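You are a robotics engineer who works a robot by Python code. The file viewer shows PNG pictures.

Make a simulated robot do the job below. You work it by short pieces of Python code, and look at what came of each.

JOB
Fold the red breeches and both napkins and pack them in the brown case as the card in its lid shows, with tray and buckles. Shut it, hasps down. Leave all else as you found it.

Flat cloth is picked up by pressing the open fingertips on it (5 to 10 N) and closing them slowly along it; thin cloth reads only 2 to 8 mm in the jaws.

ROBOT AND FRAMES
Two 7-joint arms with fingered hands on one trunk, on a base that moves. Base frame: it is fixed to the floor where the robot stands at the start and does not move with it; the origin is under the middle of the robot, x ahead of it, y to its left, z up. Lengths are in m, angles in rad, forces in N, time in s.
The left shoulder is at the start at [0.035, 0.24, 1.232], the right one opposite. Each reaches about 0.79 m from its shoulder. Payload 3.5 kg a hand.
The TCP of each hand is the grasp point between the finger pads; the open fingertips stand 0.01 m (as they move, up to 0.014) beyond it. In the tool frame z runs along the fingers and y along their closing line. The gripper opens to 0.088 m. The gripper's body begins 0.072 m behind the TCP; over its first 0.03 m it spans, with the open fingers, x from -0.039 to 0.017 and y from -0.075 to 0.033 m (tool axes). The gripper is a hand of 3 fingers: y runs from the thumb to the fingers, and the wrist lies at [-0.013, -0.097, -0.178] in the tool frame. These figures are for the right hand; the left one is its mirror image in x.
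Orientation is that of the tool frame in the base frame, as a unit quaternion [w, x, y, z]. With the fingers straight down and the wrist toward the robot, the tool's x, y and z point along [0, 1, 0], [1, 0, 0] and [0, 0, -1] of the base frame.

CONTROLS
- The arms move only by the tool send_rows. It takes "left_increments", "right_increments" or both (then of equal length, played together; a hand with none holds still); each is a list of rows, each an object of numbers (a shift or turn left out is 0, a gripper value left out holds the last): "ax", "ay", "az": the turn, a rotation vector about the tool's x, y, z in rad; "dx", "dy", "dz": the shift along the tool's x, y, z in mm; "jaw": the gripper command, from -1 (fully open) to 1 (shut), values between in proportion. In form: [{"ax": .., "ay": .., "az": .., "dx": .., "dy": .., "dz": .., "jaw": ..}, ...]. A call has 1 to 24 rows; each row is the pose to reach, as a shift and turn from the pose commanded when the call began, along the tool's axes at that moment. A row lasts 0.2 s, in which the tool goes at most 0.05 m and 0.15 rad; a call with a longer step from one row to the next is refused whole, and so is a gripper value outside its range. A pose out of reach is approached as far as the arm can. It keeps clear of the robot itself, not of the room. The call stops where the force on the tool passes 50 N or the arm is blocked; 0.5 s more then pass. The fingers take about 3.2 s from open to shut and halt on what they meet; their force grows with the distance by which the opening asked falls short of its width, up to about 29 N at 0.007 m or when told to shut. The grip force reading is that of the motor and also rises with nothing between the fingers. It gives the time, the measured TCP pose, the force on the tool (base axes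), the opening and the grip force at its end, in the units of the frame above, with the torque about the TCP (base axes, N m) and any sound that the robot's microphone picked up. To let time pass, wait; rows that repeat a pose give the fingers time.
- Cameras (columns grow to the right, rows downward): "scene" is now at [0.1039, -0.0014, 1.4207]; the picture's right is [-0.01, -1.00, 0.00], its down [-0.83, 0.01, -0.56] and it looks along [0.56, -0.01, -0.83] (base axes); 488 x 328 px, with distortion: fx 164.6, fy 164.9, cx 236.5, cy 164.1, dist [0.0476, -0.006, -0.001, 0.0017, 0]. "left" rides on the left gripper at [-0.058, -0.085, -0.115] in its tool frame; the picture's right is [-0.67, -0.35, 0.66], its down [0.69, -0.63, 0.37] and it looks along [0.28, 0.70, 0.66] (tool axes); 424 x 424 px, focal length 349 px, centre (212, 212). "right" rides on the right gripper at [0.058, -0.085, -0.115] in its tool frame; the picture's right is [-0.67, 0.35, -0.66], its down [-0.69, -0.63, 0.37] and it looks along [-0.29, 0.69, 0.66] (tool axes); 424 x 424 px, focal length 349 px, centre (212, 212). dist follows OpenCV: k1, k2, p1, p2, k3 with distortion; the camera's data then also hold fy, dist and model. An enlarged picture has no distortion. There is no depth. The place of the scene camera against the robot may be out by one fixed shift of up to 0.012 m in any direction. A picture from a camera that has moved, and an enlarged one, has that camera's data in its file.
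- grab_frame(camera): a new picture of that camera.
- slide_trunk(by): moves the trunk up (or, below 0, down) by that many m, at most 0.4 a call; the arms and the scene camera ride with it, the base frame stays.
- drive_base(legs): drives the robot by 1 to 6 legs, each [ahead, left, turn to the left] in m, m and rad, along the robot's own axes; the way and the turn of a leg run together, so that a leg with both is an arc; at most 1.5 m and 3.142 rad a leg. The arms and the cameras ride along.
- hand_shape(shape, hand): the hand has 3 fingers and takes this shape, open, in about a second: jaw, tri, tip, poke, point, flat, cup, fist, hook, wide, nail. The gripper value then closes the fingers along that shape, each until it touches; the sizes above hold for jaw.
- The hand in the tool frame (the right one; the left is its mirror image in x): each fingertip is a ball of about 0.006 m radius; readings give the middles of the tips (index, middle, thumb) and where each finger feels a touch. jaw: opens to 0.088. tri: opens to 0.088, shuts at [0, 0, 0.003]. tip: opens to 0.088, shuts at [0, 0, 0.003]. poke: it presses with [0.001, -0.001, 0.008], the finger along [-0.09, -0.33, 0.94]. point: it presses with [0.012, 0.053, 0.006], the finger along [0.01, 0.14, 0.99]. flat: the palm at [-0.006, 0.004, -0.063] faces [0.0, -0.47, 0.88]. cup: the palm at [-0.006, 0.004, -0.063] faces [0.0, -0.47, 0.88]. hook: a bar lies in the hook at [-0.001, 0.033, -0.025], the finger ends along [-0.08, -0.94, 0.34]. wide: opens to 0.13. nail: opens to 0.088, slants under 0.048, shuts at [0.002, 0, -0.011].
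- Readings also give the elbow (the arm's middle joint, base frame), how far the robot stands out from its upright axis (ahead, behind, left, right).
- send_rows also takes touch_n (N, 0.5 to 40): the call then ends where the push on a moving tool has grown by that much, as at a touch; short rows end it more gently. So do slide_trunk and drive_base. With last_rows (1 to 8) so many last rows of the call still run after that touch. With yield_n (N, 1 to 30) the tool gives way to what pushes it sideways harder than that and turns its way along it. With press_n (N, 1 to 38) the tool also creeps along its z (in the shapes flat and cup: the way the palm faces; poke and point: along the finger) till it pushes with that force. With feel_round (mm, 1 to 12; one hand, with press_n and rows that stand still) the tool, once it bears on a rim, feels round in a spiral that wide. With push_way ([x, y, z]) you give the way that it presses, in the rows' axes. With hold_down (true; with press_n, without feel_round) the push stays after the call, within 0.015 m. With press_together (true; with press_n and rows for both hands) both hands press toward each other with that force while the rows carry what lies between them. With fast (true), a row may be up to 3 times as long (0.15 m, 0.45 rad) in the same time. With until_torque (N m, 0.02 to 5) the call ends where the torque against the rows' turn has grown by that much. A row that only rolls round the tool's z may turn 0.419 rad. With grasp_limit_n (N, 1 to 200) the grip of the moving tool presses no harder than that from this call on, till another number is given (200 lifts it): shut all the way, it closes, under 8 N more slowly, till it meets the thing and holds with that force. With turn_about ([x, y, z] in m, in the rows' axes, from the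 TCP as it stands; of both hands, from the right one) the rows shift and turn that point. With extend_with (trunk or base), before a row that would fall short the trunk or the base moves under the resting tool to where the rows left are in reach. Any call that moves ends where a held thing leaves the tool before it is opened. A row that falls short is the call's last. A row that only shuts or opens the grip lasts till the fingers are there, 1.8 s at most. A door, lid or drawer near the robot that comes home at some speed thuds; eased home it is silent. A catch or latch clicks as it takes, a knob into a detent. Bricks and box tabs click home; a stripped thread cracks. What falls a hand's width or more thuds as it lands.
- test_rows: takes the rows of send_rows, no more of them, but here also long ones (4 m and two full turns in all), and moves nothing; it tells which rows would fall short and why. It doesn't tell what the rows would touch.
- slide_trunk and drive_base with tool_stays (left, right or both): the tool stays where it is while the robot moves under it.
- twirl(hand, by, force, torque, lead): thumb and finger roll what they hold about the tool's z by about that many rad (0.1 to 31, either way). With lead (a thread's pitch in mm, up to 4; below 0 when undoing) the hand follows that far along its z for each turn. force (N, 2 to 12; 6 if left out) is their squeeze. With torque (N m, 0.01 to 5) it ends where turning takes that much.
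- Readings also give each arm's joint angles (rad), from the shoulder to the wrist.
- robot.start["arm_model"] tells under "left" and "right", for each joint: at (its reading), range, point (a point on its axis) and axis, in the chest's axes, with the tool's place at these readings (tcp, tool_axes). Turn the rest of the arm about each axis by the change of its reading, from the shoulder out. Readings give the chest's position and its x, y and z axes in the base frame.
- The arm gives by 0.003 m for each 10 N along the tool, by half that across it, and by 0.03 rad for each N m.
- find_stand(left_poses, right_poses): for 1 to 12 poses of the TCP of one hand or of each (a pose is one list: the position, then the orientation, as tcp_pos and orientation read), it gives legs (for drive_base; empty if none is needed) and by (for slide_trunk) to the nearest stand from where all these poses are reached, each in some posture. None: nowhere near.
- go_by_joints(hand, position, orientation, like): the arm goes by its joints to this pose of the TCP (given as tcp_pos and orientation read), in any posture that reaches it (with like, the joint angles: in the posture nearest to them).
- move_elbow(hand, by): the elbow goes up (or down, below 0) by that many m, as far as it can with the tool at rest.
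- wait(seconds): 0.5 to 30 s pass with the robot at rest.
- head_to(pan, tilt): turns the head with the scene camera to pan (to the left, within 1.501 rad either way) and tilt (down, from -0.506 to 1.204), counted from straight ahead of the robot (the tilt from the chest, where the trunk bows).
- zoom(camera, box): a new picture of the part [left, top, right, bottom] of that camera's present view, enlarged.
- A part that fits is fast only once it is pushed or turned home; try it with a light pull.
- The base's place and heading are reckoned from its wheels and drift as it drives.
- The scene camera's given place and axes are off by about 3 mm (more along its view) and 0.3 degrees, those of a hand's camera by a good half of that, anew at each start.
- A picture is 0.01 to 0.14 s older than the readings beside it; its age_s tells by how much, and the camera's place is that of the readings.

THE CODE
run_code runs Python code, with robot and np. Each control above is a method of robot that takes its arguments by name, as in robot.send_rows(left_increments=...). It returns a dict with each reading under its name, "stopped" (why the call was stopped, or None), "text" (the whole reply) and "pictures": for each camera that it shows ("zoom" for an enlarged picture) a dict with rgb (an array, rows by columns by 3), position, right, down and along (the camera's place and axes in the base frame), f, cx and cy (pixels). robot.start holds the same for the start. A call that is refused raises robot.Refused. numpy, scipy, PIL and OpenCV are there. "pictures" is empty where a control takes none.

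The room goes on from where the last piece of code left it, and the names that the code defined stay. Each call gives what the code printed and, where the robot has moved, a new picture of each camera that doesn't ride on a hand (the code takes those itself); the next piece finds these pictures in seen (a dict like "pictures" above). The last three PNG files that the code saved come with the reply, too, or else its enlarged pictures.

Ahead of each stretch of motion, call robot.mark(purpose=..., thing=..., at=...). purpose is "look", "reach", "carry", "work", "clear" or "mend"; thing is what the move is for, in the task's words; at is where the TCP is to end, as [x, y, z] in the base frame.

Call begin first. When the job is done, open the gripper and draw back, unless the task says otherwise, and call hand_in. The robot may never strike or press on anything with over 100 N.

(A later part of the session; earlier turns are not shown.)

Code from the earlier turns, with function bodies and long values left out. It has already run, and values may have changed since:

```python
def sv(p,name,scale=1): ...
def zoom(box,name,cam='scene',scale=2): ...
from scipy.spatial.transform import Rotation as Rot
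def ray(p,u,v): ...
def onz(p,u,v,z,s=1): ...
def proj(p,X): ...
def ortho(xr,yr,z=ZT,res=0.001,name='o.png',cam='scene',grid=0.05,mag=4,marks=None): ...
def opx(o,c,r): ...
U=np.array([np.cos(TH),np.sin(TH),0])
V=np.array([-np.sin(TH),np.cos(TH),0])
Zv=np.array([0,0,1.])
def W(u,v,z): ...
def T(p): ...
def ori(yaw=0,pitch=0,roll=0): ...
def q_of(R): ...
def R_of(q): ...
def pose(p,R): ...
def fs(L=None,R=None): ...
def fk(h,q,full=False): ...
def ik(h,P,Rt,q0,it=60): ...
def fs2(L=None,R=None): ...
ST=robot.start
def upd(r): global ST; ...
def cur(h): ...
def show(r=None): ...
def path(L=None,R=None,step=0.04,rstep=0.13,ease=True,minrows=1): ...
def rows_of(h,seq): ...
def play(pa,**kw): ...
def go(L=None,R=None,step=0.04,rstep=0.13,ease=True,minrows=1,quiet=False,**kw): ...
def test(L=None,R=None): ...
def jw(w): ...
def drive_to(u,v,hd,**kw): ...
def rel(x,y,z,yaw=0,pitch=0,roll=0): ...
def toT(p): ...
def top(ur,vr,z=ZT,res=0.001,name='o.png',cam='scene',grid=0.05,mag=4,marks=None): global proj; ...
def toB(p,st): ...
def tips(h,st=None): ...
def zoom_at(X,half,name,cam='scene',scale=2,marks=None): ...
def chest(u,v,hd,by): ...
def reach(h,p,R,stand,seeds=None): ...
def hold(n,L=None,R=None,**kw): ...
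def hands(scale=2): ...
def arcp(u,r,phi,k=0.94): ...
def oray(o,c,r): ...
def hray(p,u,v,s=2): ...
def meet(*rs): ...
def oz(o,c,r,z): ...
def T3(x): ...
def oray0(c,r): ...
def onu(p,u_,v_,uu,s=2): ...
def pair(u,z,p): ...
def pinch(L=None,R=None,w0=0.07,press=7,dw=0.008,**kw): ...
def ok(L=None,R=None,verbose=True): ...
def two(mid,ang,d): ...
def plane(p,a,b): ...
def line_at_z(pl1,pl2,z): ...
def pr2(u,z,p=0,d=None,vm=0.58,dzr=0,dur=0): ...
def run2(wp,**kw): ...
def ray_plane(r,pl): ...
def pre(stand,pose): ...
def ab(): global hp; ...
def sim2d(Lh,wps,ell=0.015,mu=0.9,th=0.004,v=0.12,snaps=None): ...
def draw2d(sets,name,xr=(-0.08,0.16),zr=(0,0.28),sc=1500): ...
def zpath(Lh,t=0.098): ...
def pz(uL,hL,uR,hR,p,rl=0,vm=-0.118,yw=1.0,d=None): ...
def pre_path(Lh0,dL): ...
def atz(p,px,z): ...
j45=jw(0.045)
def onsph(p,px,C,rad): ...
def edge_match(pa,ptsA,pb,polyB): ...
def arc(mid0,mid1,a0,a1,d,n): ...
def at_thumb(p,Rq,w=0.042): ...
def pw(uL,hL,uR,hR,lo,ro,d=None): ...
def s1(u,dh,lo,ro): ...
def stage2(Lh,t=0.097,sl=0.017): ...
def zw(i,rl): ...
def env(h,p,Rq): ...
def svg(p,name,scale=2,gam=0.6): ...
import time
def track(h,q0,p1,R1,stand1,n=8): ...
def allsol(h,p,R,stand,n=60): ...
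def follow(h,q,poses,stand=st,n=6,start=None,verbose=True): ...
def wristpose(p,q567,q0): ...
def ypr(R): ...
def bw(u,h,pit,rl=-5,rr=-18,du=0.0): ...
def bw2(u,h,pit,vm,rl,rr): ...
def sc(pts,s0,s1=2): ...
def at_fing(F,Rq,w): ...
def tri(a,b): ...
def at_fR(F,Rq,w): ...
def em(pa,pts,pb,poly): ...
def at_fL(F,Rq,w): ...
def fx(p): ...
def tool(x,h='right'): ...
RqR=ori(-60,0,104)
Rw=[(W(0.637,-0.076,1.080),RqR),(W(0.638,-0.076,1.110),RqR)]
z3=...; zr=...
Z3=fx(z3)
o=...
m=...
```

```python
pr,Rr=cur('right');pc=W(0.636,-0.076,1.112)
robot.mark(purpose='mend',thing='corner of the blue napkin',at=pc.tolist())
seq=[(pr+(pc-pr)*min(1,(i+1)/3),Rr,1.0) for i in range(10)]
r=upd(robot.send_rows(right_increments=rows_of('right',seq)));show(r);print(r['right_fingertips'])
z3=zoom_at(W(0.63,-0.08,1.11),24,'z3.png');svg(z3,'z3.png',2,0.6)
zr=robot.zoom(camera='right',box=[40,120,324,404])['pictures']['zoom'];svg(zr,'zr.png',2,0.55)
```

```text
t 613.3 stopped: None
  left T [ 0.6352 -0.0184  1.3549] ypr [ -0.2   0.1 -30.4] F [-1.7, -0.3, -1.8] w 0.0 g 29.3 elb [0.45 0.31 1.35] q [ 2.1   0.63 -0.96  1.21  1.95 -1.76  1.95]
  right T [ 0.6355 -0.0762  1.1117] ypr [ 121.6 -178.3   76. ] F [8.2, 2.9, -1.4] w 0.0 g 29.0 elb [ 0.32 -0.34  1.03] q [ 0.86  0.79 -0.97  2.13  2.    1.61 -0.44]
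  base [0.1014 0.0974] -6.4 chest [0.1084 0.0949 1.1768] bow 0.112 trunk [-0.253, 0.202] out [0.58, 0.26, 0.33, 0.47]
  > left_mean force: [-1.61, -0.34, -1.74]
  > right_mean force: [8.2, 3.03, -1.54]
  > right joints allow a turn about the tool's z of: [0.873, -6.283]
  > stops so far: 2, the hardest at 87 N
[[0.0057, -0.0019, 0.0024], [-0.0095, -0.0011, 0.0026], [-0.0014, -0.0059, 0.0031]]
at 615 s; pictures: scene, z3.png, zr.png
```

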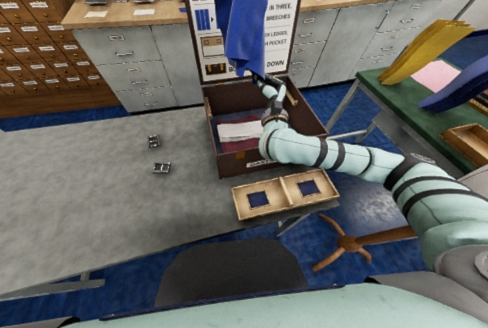

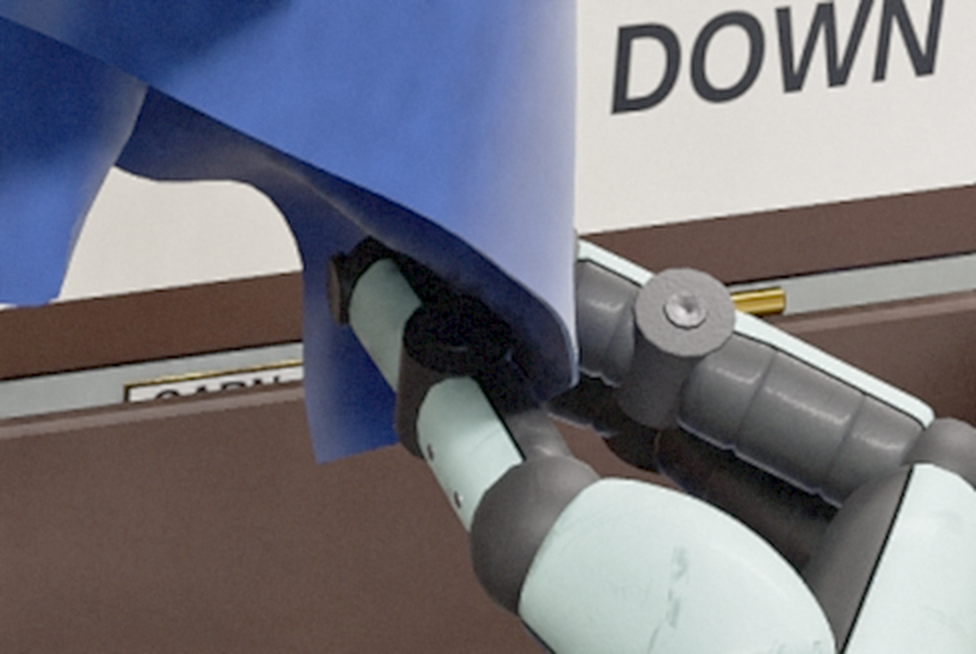

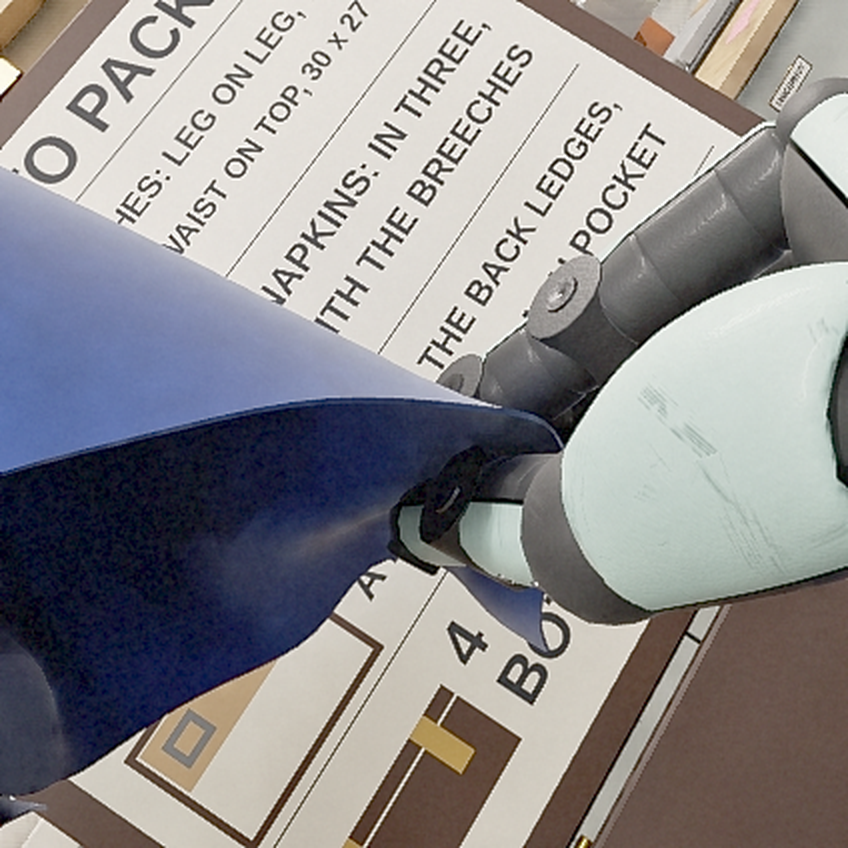

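```python
Lw=[(W(0.635,0.015,1.345),ori(0,0,-30)),(W(0.635,0.055,1.315),ori(0,0,-30)),(W(0.635,0.085,1.27),ori(0,0,-35)),(W(0.635,0.085,1.22),ori(-4,0,-42)),(W(0.635,0.05,1.17),ori(-8,0,-50))]
Rw=[(W(0.636,-0.085,1.135),ori(-30,0,103)),(W(0.636,-0.095,1.165),ori(-2,0,92)),(W(0.636,-0.105,1.21),ori(5,0,55)),(W(0.634,-0.11,1.275),ori(5,0,8)),(W(0.63,-0.10,1.335),ori(0,0,-36))]
print([round(float(np.linalg.norm(a[0]-b[0])),3) for a,b in zip(Lw,Rw)])
follow('right',np.array(ST['right_joint angles']),Rw)
if ok(Lw,Rw):
    robot.mark(purpose='mend',thing='blue napkin',at=Rw[-1][0].tolist())
    go(Lw,Rw,step=0.03,rstep=0.13)
    z2=zoom_at(W(0.635,-0.03,1.16),75,'z2.png');svg(z2,'z2.png',2,0.6)
```

```text
[0.233, 0.212, 0.199, 0.203, 0.223]
[ 0.636 -0.085  1.135] [ 0.92  1.18 -0.82  2.15  2.5   0.7   0.13] err 0.0001 elb [ 0.28 -0.41  1.07]
[ 0.636 -0.095  1.165] [ 1.03  1.26 -0.72  1.81  2.76 -0.33  0.5 ] err 0.0001 elb [ 0.29 -0.41  1.11]
[ 0.636 -0.105  1.21 ] [ 1.7   1.36 -1.16  1.62  2.52 -0.9   0.91] err 0.0001 elb [ 0.3  -0.39  1.23]
[ 0.634 -0.11   1.275] [ 2.23  1.13 -1.39  1.4   2.3  -1.62  1.16] err 0.0000 elb [ 0.33 -0.31  1.33]
[ 0.63  -0.1    1.335] [ 2.5   0.76 -1.63  1.18  2.21 -2.13  1.18] err 0.0000 elb [ 0.34 -0.2   1.39]
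t 622.8 stopped: None
  left T [0.636  0.0494 1.1704] ypr [ -7.9   0.3 -50.1] F [-0.6, -0.1, -3.2] w 0.0 g 29.1 elb [0.46 0.46 1.18] q [ 1.37  0.94 -0.79  1.88  1.5  -1.13  1.87]
  right T [ 0.6295 -0.0993  1.3345] ypr [  0.1   0.1 -36.1] F [-0.7, 2.1, -3.1] w 0.0 g 29.1 elb [ 0.36 -0.22  1.4 ] q [ 2.31  0.78 -1.45  1.31  2.12 -2.23  1.33]
  base [0.1014 0.0974] -6.4 chest [0.1088 0.0959 1.1768] bow 0.112 trunk [-0.253, 0.202] out [0.58, 0.26, 0.47, 0.35]
  > left joints allow a turn about the tool's z of: [2.443, -1.571]
  > right joints allow a turn about the tool's z of: [1.396, -1.222]
  > stops so far: 2, the hardest at 87 N
at 623 s; pictures: scene, z2.png
```

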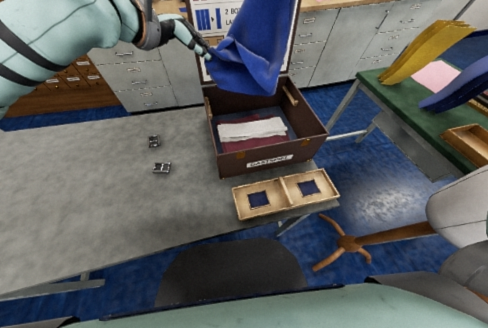

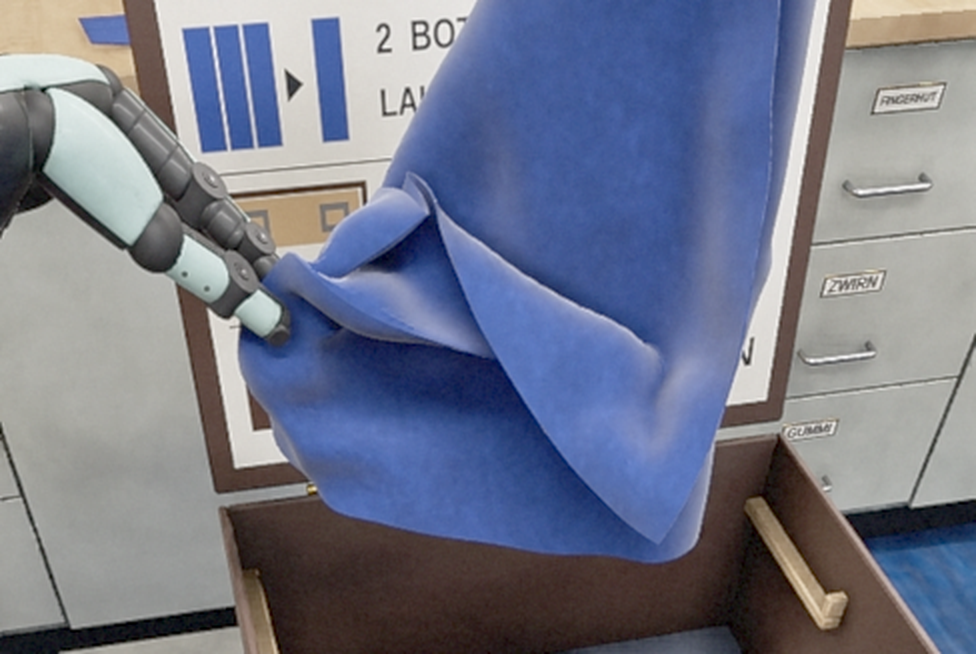

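```python
robot.mark(purpose='mend',thing='blue napkin',at=W(0.63,0.06,1.13).tolist())
pl,Rl=cur('left')
seq=[(pl,Rl,j45)]*4+[(pl+Rl.apply([0,0,-0.008*(i+1)]),Rl,j45) for i in range(5)]
r=upd(robot.send_rows(left_increments=rows_of('left',seq)))
time.sleep(2.0)
z2=zoom_at(W(0.635,-0.07,1.13),75,'z2.png');svg(z2,'z2.png',2,0.6)
hp=ab()
```

```text
at 630 s; pictures: scene, z2.png, ab.png
```

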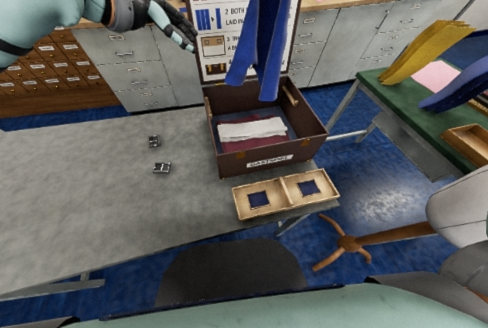

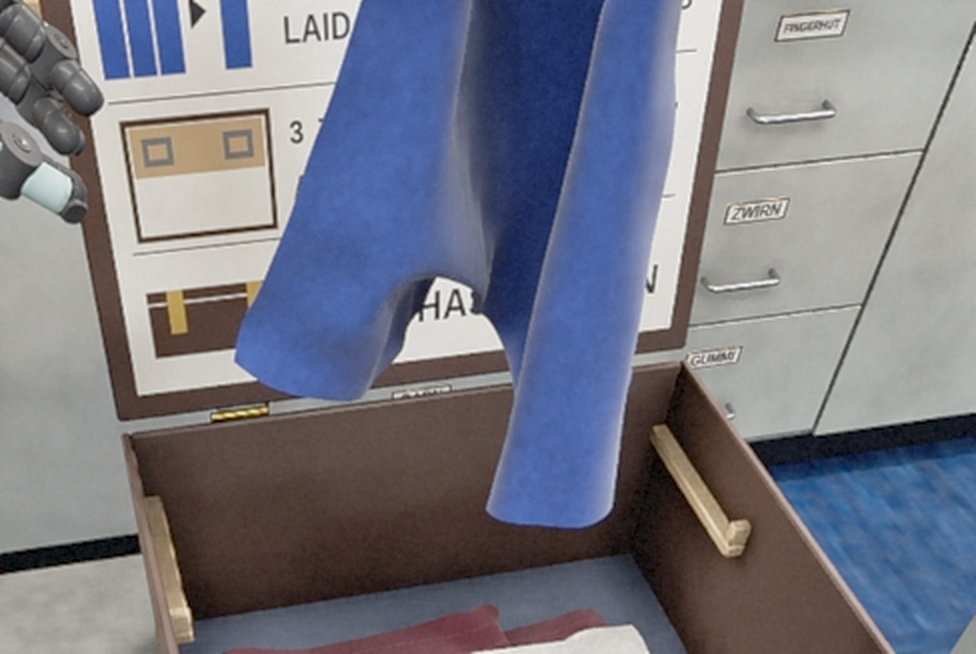

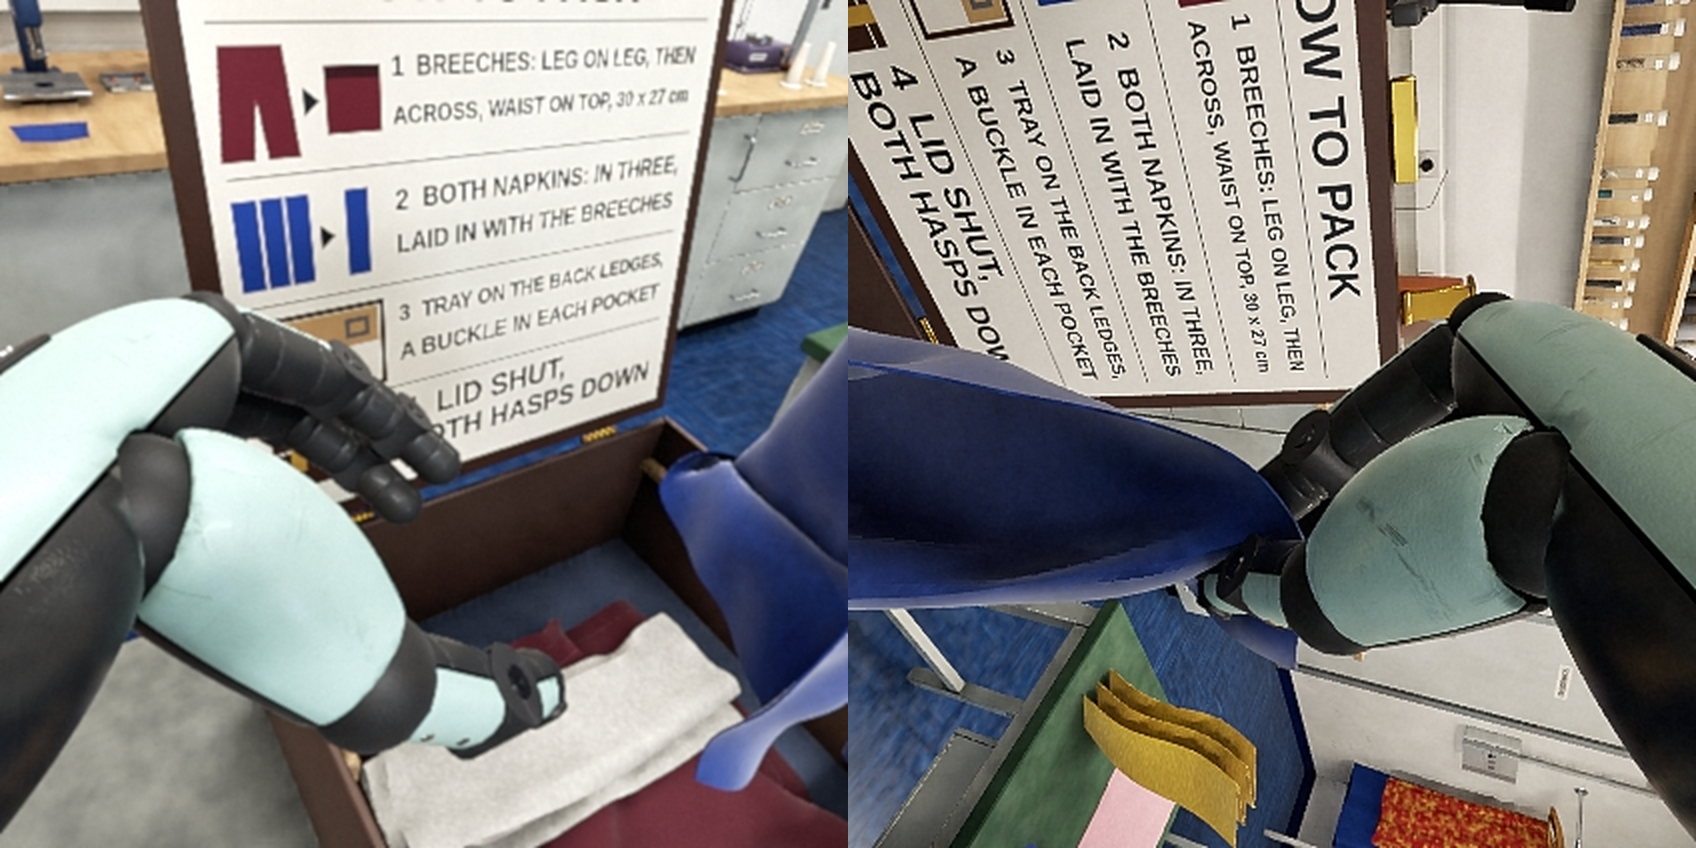

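```python
zl=robot.zoom(camera='left',box=[300,160,424,284])['pictures']['zoom'];svg(zl,'zl.png',2,0.5)
zl2=robot.zoom(camera='left',box=[284,280,424,420])['pictures']['zoom'];svg(zl2,'zl2.png',2,0.5)
z2=zoom_at(W(0.635,-0.05,1.14),50,'z2.png');svg(z2,'z2.png',2,0.5)
show()
```

```text
t 626.4 stopped: None
  left T [0.64   0.0805 1.1957] ypr [ -7.9   0.4 -50.1] F [-1.2, -0.8, -3.1] w 0.0445 g 0.1 elb [0.45 0.48 1.19] q [ 1.38  1.02 -0.75  1.87  1.63 -1.14  1.79]
  right T [ 0.6294 -0.0986  1.3347] ypr [  0.2   0.1 -36.2] F [-0.7, 2.1, -2.7] w 0.0 g 28.3 elb [ 0.36 -0.22  1.4 ] q [ 2.31  0.78 -1.45  1.3   2.12 -2.23  1.33]
  base [0.1014 0.0973] -6.4 chest [0.1086 0.0965 1.1768] bow 0.112 trunk [-0.253, 0.202] out [0.59, 0.26, 0.49, 0.35]
  > left joints allow a turn about the tool's z of: [2.269, -1.571]
  > stops so far: 2, the hardest at 87 N
at 630 s; pictures: zl.png, zl2.png, z2.png
```

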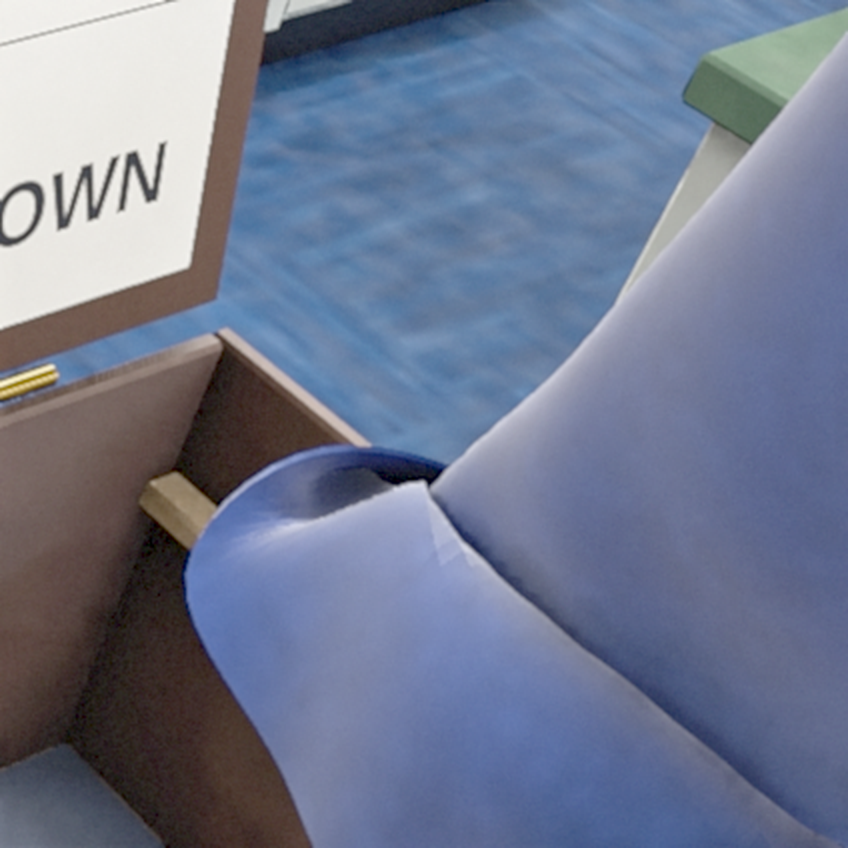

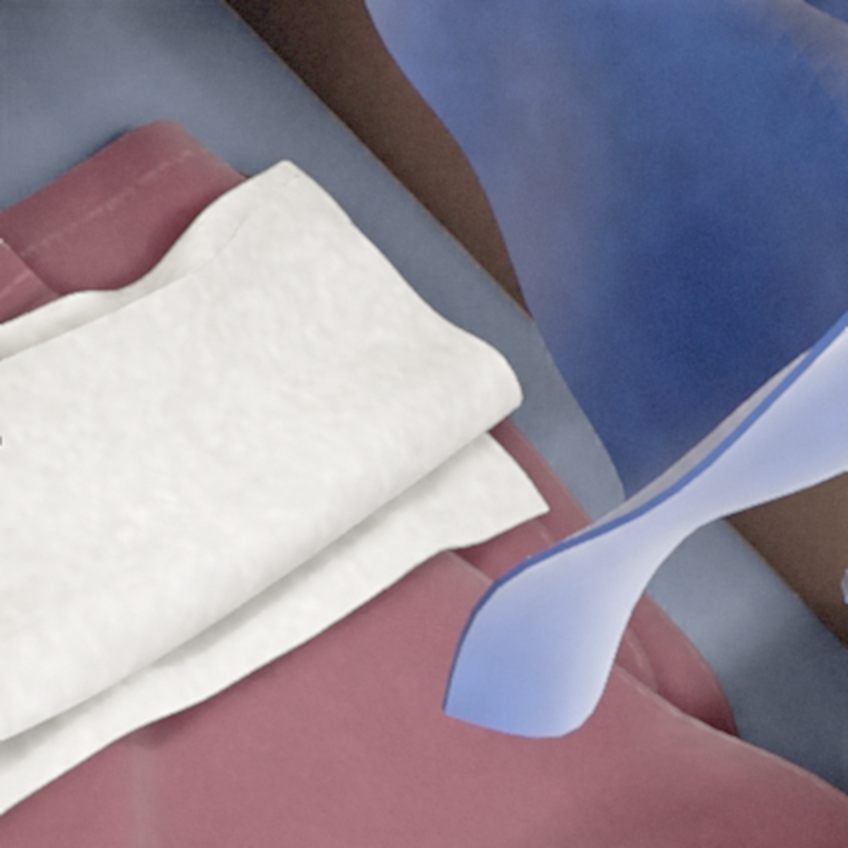

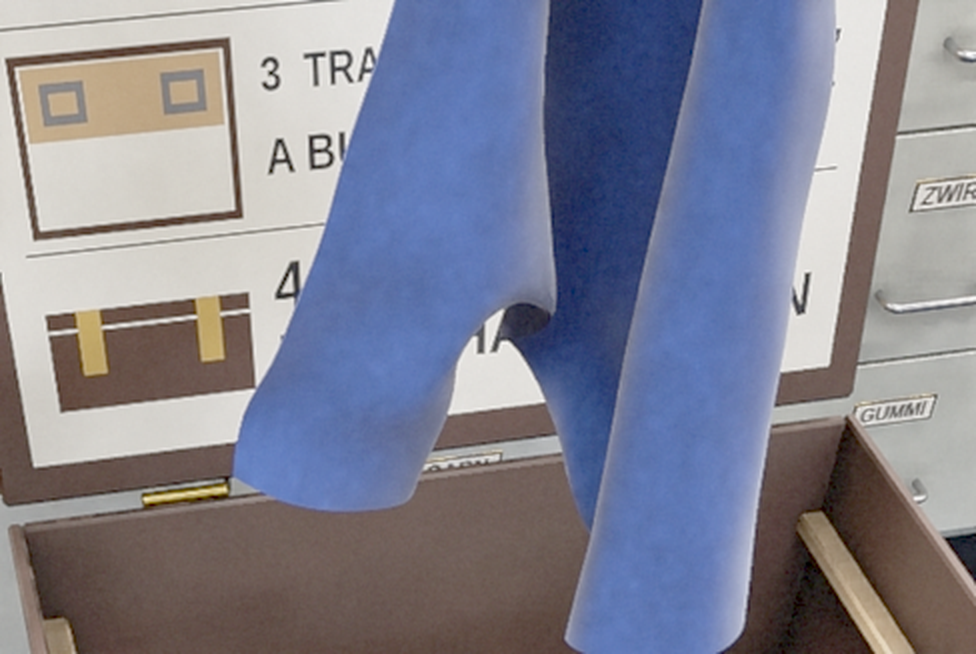

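```python
Z2=fx(z2)
print('B corner',meet(hray(zl2,444,712),hray(Z2,232,478)))
print('far edge');edge_match(zl2,[(370,10),(420,95),(480,170),(530,320),(580,420),(620,485)],Z2,[(530,305),(503,320),(505,340),(535,380),(560,440),(575,490),(592,530),(610,570)])
print('cup');
for px in[(425,485),(260,530),(187,575),(340,447),(600,655),(845,845)]:
    o_,d_=hray(zl,*px);print(px,[(o_+d_*t).round(3).tolist() for t in(0.24,0.27,0.30,0.33)])
for px in[(520,305),(550,315),(505,335),(410,500),(568,640),(745,630)]:
    o_,d_=hray(Z2,*px);print(px,[(o_+d_*(u-o_[0])/d_[0]).round(3).tolist() for u in(0.6,0.63,0.66,0.69)])
print(T(np.array(zl['position'])))
```

```text
B corner (array([0.5876, 0.0227, 1.1317]), [0.0012, 0.0012])
far edge
(370, 10) (array([ 0.6858, -0.1037,  1.049 ]), [0.0, 0.0])
(420, 95) (array([ 0.6748, -0.1108,  1.0354]), [0.0, 0.0])
(480, 170) (array([ 0.6579, -0.1047,  1.0425]), [0.0018, 0.0018])
(530, 320) (array([ 0.6346, -0.0904,  1.0539]), [0.0088, 0.0088])
(580, 420) (array([ 0.6192, -0.0815,  1.0628]), [0.0122, 0.0122])
(620, 485) (array([ 0.6094, -0.0759,  1.0694]), [0.0139, 0.0139])
cup
(425, 485) [[0.654, -0.029, 1.173], [0.665, -0.051, 1.156], [0.677, -0.072, 1.138], [0.688, -0.093, 1.12]]
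(260, 530) [[0.661, -0.018, 1.165], [0.673, -0.038, 1.147], [0.685, -0.059, 1.128], [0.698, -0.079, 1.109]]
(187, 575) [[0.662, -0.013, 1.16], [0.675, -0.032, 1.141], [0.687, -0.051, 1.122], [0.7, -0.071, 1.102]]
(340, 447) [[0.661, -0.025, 1.173], [0.673, -0.046, 1.156], [0.686, -0.067, 1.138], [0.698, -0.088, 1.12]]
(600, 655) [[0.635, -0.034, 1.168], [0.644, -0.056, 1.149], [0.653, -0.078, 1.131], [0.662, -0.1, 1.113]]
(845, 845) [[0.611, -0.039, 1.165], [0.618, -0.062, 1.146], [0.624, -0.084, 1.127], [0.63, -0.107, 1.109]]
(520, 305) [[0.6, -0.049, 1.159], [0.63, -0.059, 1.143], [0.66, -0.069, 1.127], [0.69, -0.078, 1.111]]
(550, 315) [[0.6, -0.057, 1.156], [0.63, -0.067, 1.14], [0.66, -0.077, 1.123], [0.69, -0.088, 1.107]]
(505, 335) [[0.6, -0.046, 1.152], [0.63, -0.056, 1.136], [0.66, -0.065, 1.119], [0.69, -0.075, 1.102]]
(410, 500) [[0.6, -0.025, 1.114], [0.63, -0.033, 1.094], [0.66, -0.041, 1.074], [0.69, -0.048, 1.054]]
(568, 640) [[0.6, -0.073, 1.066], [0.63, -0.084, 1.042], [0.66, -0.096, 1.018], [0.69, -0.108, 0.995]]
(745, 630) [[0.6, -0.126, 1.061], [0.63, -0.142, 1.037], [0.66, -0.158, 1.013], [0.69, -0.174, 0.989]]
[0.5626 0.1423 1.314 ]
at 630 s; pictures: none, as the robot has not moved
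```

```python
Rw=[(W(0.63,-0.09,1.36),ori(80,0,-36))];Lw=[(W(0.64,0.10,1.09),ori(-8,0,-68),jw(0.04))]
if ok(Lw,Rw):
    robot.mark(purpose='mend',thing='blue napkin',at=Lw[-1][0].tolist())
    go(Lw,Rw,step=0.02,rstep=0.09)
    time.sleep(2.0)
    z2=zoom_at(W(0.635,-0.05,1.12),55,'z2.png');svg(z2,'z2.png',2,0.55)
    zl=robot.grab_frame(camera='left')['pictures']['left'];svg(zl,'zl.png',2,0.55)
```

```text
t 633.8 stopped: None
  left T [0.6404 0.0991 1.09  ] ypr [ -8.4   0.2 -68.1] F [-1.7, -0.3, -2.3] w 0.0403 g 0.0 elb [0.41 0.51 1.08] q [ 0.89  0.97 -0.63  1.93  1.4  -0.67  1.56]
  right T [ 0.6306 -0.0907  1.36  ] ypr [ 80.   -0.1 -35.9] F [1.5, 2.3, -1.6] w 0.0 g 29.1 elb [ 0.36 -0.31  1.31] q [ 1.88  0.98 -0.71  1.35  2.26 -1.77 -0.23]
  base [0.1014 0.0974] -6.4 chest [0.1086 0.0959 1.1766] bow 0.112 trunk [-0.253, 0.202] out [0.59, 0.26, 0.52, 0.45]
  > left joints allow a turn about the tool's z of: [0.175, -1.92]
  > right joints allow a turn about the tool's z of: [3.142, -0.873]
  > stops so far: 2, the hardest at 87 N
at 634 s; pictures: scene, z2.png, zl.png
```

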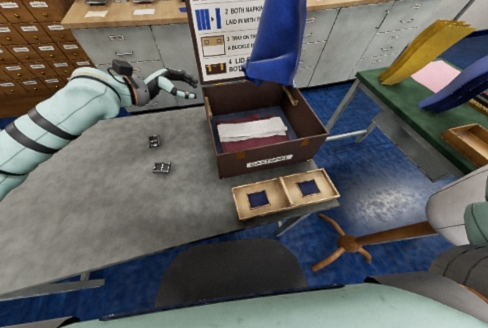

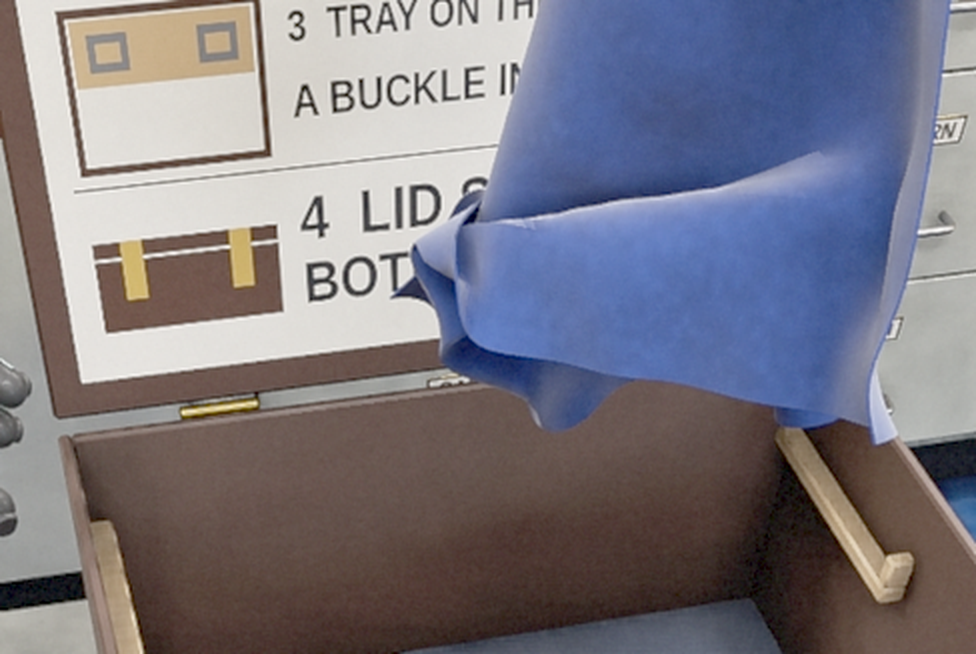

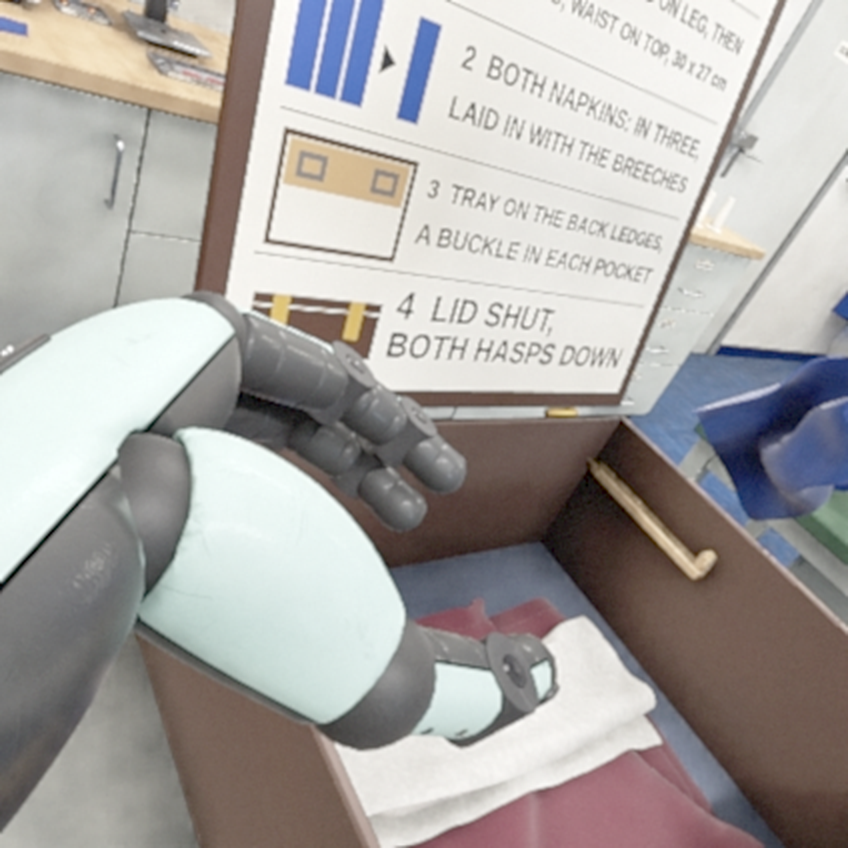

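```python
zl=robot.zoom(camera='left',box=[324,165,424,265])['pictures']['zoom'];svg(zl,'zl.png',2,0.5)
z3=zoom_at(W(0.64,-0.05,1.13),20,'z3.png');svg(z3,'z3.png',2,0.45)
print(meet(hray(fx(z2),392,295),hray(robot.grab_frame(camera='left')['pictures']['left'],698,412)))
```

```text
(array([ 0.6807, -0.0342,  1.1005]), [0.0008, 0.0008])
at 634 s; pictures: zl.png, z3.png
```

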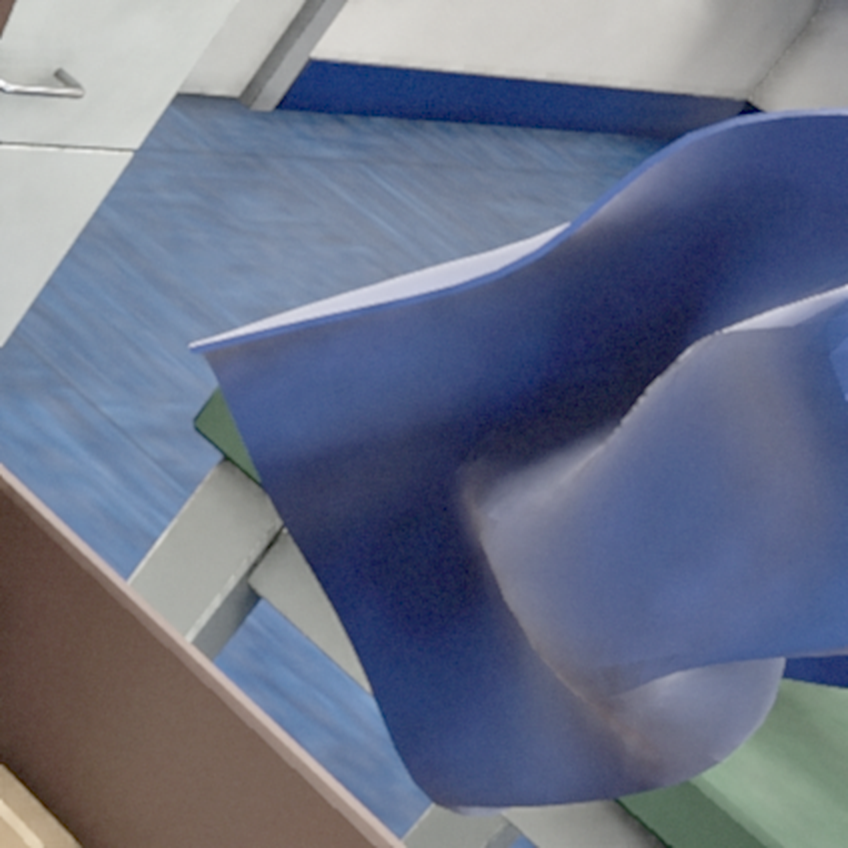

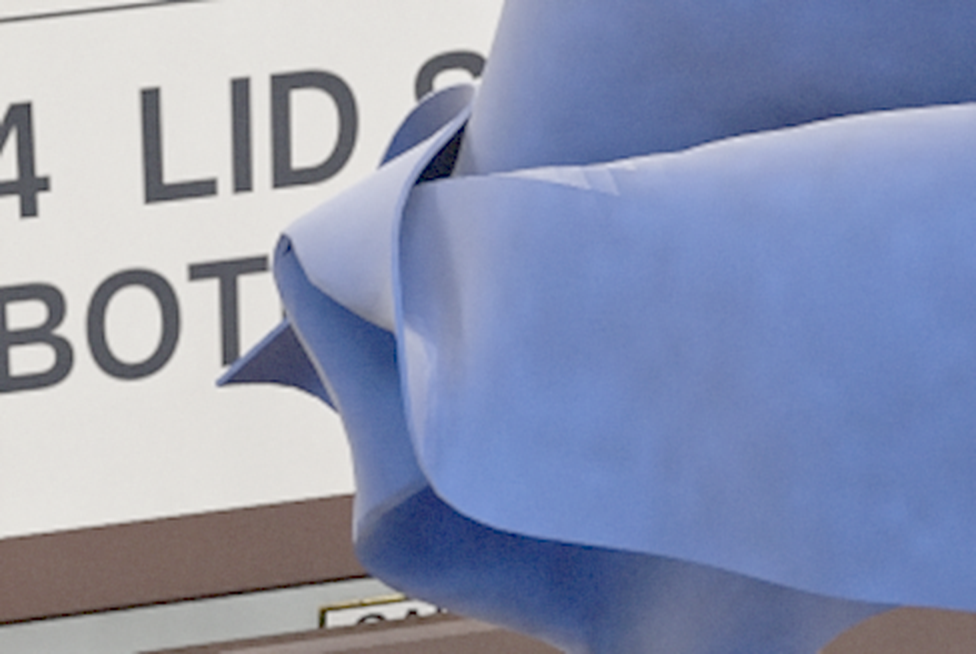

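```python
Z3=fx(z3)
print(meet(hray(zl,191,347),hray(Z3,218,385)))
print('upper');edge_match(zl,[(270,332),(350,315),(430,295),(500,272),(600,195),(700,130),(790,110)],Z3,[(218,385),(285,320),(335,240),(382,162),(395,128),(420,100),(470,82)])
print('lower');edge_match(zl,[(230,415),(260,480),(300,552),(330,600),(380,720)],Z3,[(218,385),(250,380),(280,384),(335,408),(400,470),(450,560)])
print('bulge in front');edge_match(zl,[(480,515),(540,650),(600,445),(710,335)],Z3,[(285,235),(275,260),(290,320),(335,405),(355,480),(355,540),(375,580)])
```

```text
(array([ 0.6819, -0.0341,  1.099 ]), [0.0005, 0.0005])
upper
(270, 332) (array([ 0.677 , -0.0345,  1.1038]), [0.0001, 0.0001])
(350, 315) (array([ 0.6733, -0.0367,  1.1085]), [0.0, 0.0])
(430, 295) (array([ 0.6701, -0.0391,  1.1133]), [0.0, 0.0])
(500, 272) (array([ 0.6671, -0.0402,  1.1178]), [0.0001, 0.0001])
(600, 195) (array([ 0.6667, -0.0453,  1.126 ]), [0.0, 0.0])
(700, 130) (array([ 0.6649, -0.0484,  1.1337]), [0.0, 0.0])
(790, 110) (array([ 0.6608, -0.0495,  1.1385]), [0.0, 0.0])
lower
(230, 415) (array([ 0.6847, -0.0545,  1.0882]), [0.0, 0.0])
(260, 480) (array([ 0.6804, -0.0582,  1.0841]), [0.0001, 0.0001])
(300, 552) (array([ 0.6742, -0.0607,  1.0805]), [0.0001, 0.0001])
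(330, 600) (array([ 0.6695, -0.0595,  1.0811]), [0.0018, 0.0018])
(380, 720) (array([ 0.6598, -0.0562,  1.0819]), [0.0064, 0.0064])
bulge in front
(480, 515) (array([ 0.6576, -0.0444,  1.1001]), [0.0, 0.0])
(540, 650) (array([ 0.6472, -0.0444,  1.0953]), [0.0004, 0.0004])
(600, 445) (array([ 0.6524, -0.0405,  1.112 ]), [0.0, 0.0])
(710, 335) (array([ 0.649 , -0.0336,  1.1257]), [0.0, 0.0])
at 634 s; pictures: none, as the robot has not moved
```

```python
def Raxes(y,z):
    y=np.array(y,float);y/=np.linalg.norm(y);z=np.array(z,float);z-=y*(y@z);z/=np.linalg.norm(z);x=np.cross(y,z)
    M=np.array([U,V,Zv]).T
    return Rot.from_matrix(M@np.stack([x,y,z],1))
RqL=Raxes((0.83,-0.28,0.48),(-0.3,-0.95,-0.04));print(ypr(RqL))
pc=W(0.674,-0.053,1.104);w=0.018
Lw=[(pc-RqL.apply([0,0,0.07]),RqL,jw(w)),(pc-RqL.apply([0,0,0.032]),RqL,jw(w))]
print(env('left',pc,RqL));follow('left',np.array(ST['left_joint angles']),Lw+[(pc,RqL)])
if ok(L=Lw+[(pc,RqL)]):
    robot.mark(purpose='mend',thing='corner of the blue napkin',at=pc.tolist())
    go(L=Lw,step=0.022)
    z3=zoom_at(W(0.66,-0.04,1.11),20,'z3.png');svg(z3,'z3.png',2,0.45)
    zl=robot.zoom(camera='left',box=[170,160,410,400])['pictures']['zoom'];svg(zl,'zl.png',2,0.5)
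```

```text
[-103.3   85.4  -61.2]
{'cam': ([0.611, 0.087, 1.118], 0.022), 'body1': ([0.652, 0.032, 1.037], 0), 'body2': ([0.625, 0.039, 1.086], 0), 'flange': ([0.66, 0.084, 1.064], 0.042), 'wrist': ([0.653, 0.142, 1.053], 0.05), 'thumb': ([0.646, 0.004, 1.082], 0)}
[0.695 0.014 1.107] [ 0.96  0.34 -0.27  1.33  2.24 -0.79  0.12] err 0.0003 elb [0.44 0.35 0.96]
[ 0.684 -0.022  1.105] [ 0.98  0.28 -0.32  1.33  2.17 -0.71  0.11] err 0.0001 elb [0.44 0.33 0.96]
[ 0.674 -0.053  1.104] [ 1.    0.23 -0.36  1.32  2.12 -0.65  0.1 ] err 0.0001 elb [0.44 0.31 0.96]
t 636.6 stopped: None
  left T [ 0.683  -0.0226  1.1047] ypr [-102.9   84.9  -61.5] F [-1.2, -0.5, -4.1] w 0.0189 g 0.2 elb [0.42 0.32 0.99] q [ 0.9   0.22 -0.28  1.25  2.22 -0.79  0.  ]
  right T [ 0.6303 -0.0913  1.36  ] ypr [ 80.   -0.1 -35.9] F [1.7, 2.0, -3.5] w 0.0 g 28.8 elb [ 0.36 -0.31  1.31] q [ 1.88  0.98 -0.72  1.36  2.26 -1.77 -0.22]
  base [0.1014 0.0973] -6.4 chest [0.1089 0.095  1.1766] bow 0.113 trunk [-0.253, 0.202] out [0.64, 0.26, 0.32, 0.45]
  > left joints allow a turn about the tool's z of: [0.873, -2.269]
  > stops so far: 2, the hardest at 87 N
at 637 s; pictures: scene, z3.png, zl.png
```

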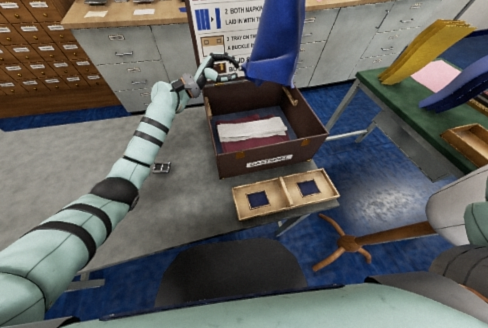

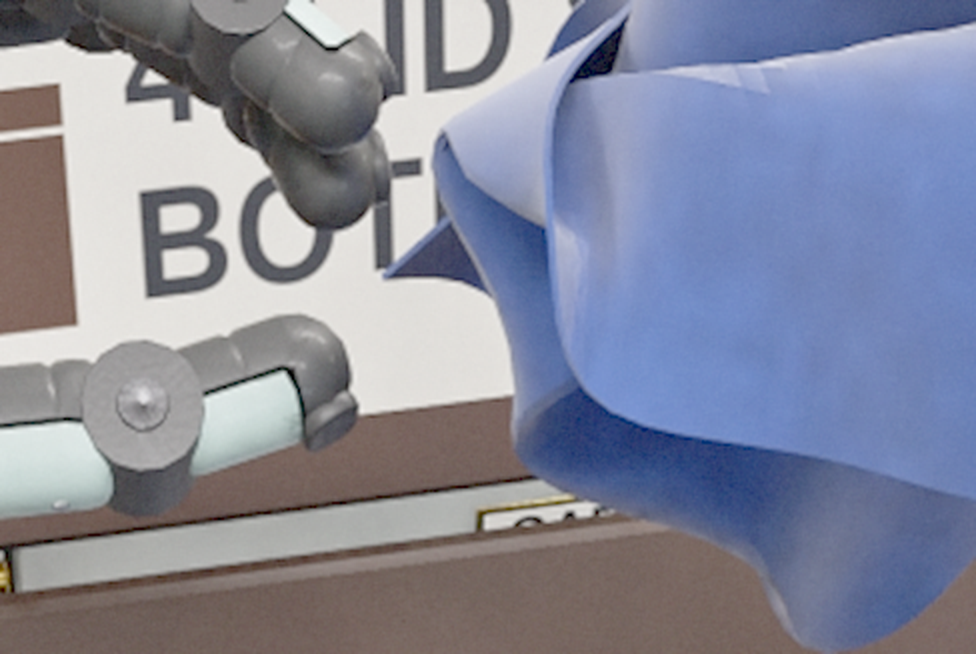

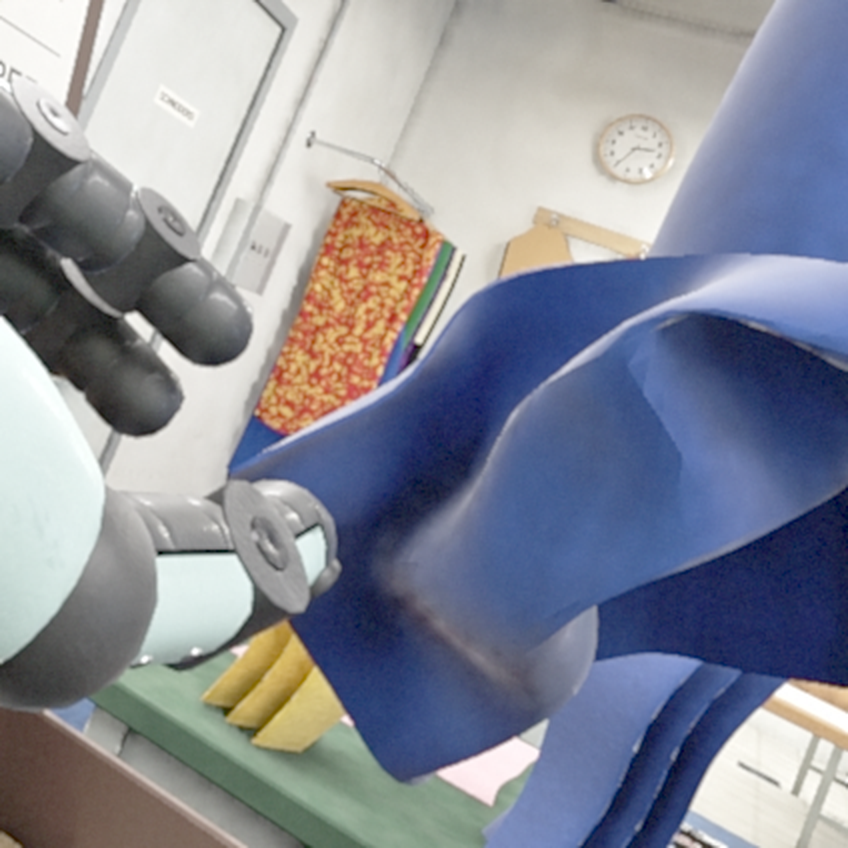

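```python
Z3=fx(z3)
m=meet(hray(zl,228,472),hray(Z3,383,277));print(m,tool(m[0],'left'))
for m in edge_match(zl,[(300,437),(380,392),(440,335)],Z3,[(383,277),(445,218),(500,130),(550,55),(580,10)]): print(tool(m[0],'left'))
for m in edge_match(zl,[(295,625),(330,680)],Z3,[(383,277),(440,277),(485,293),(540,340),(600,420)]): print(tool(m[0],'left'))
for m in edge_match(zl,[(385,570),(450,640),(470,490)],Z3,[(445,135),(435,165),(455,230),(495,305),(515,380),(512,440),(540,480)]): print('bulge',tool(m[0],'left'))
```

```text
(array([ 0.684 , -0.0363,  1.0989]), [0.0005, 0.0005]) [0.007 0.002 0.013]
(300, 437) (array([ 0.6771, -0.0382,  1.1066]), [0.0, 0.0])
(380, 392) (array([ 0.6706, -0.042 ,  1.1161]), [0.0001, 0.0001])
(440, 335) (array([ 0.6676, -0.0469,  1.1262]), [0.0, 0.0])
[-0.0027  0.0004  0.0165]
[-0.0137  0.0006  0.0217]
[-0.0234  0.0043  0.0268]
(295, 625) (array([ 0.6763, -0.0613,  1.0817]), [0.0022, 0.0022])
(330, 680) (array([ 0.6699, -0.0595,  1.0812]), [0.006, 0.006])
[ 0.0212 -0.0055  0.0398]
[ 0.0185 -0.0116  0.0401]
(385, 570) (array([ 0.6625, -0.0467,  1.0951]), [0.0, 0.0])
(450, 640) (array([ 0.6523, -0.0475,  1.0917]), [0.0009, 0.0009])
(470, 490) (array([ 0.6555, -0.0427,  1.1095]), [0.0001, 0.0001])
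bulge [ 0.0015 -0.0148  0.0295]
bulge [-0.0002 -0.0247  0.0334]
bulge [-0.0148 -0.0149  0.0272]
at 637 s; pictures: none, as the robot has not moved
```

```python
pl,Rl=cur('left');pc=pl+Rl.apply([0.002,0.003,0.033])
robot.mark(purpose='mend',thing='corner of the blue napkin',at=pc.tolist())
go(L=[(pc,Rl)],step=0.008,quiet=True);time.sleep(0.3)
z3=zoom_at(W(0.66,-0.04,1.11),20,'z3.png');svg(z3,'z3.png',2,0.45)
zl=robot.zoom(camera='left',box=[120,160,360,400])['pictures']['zoom'];svg(zl,'zl.png',2,0.5)
```

```text
at 638 s; pictures: scene, z3.png, zl.png
```

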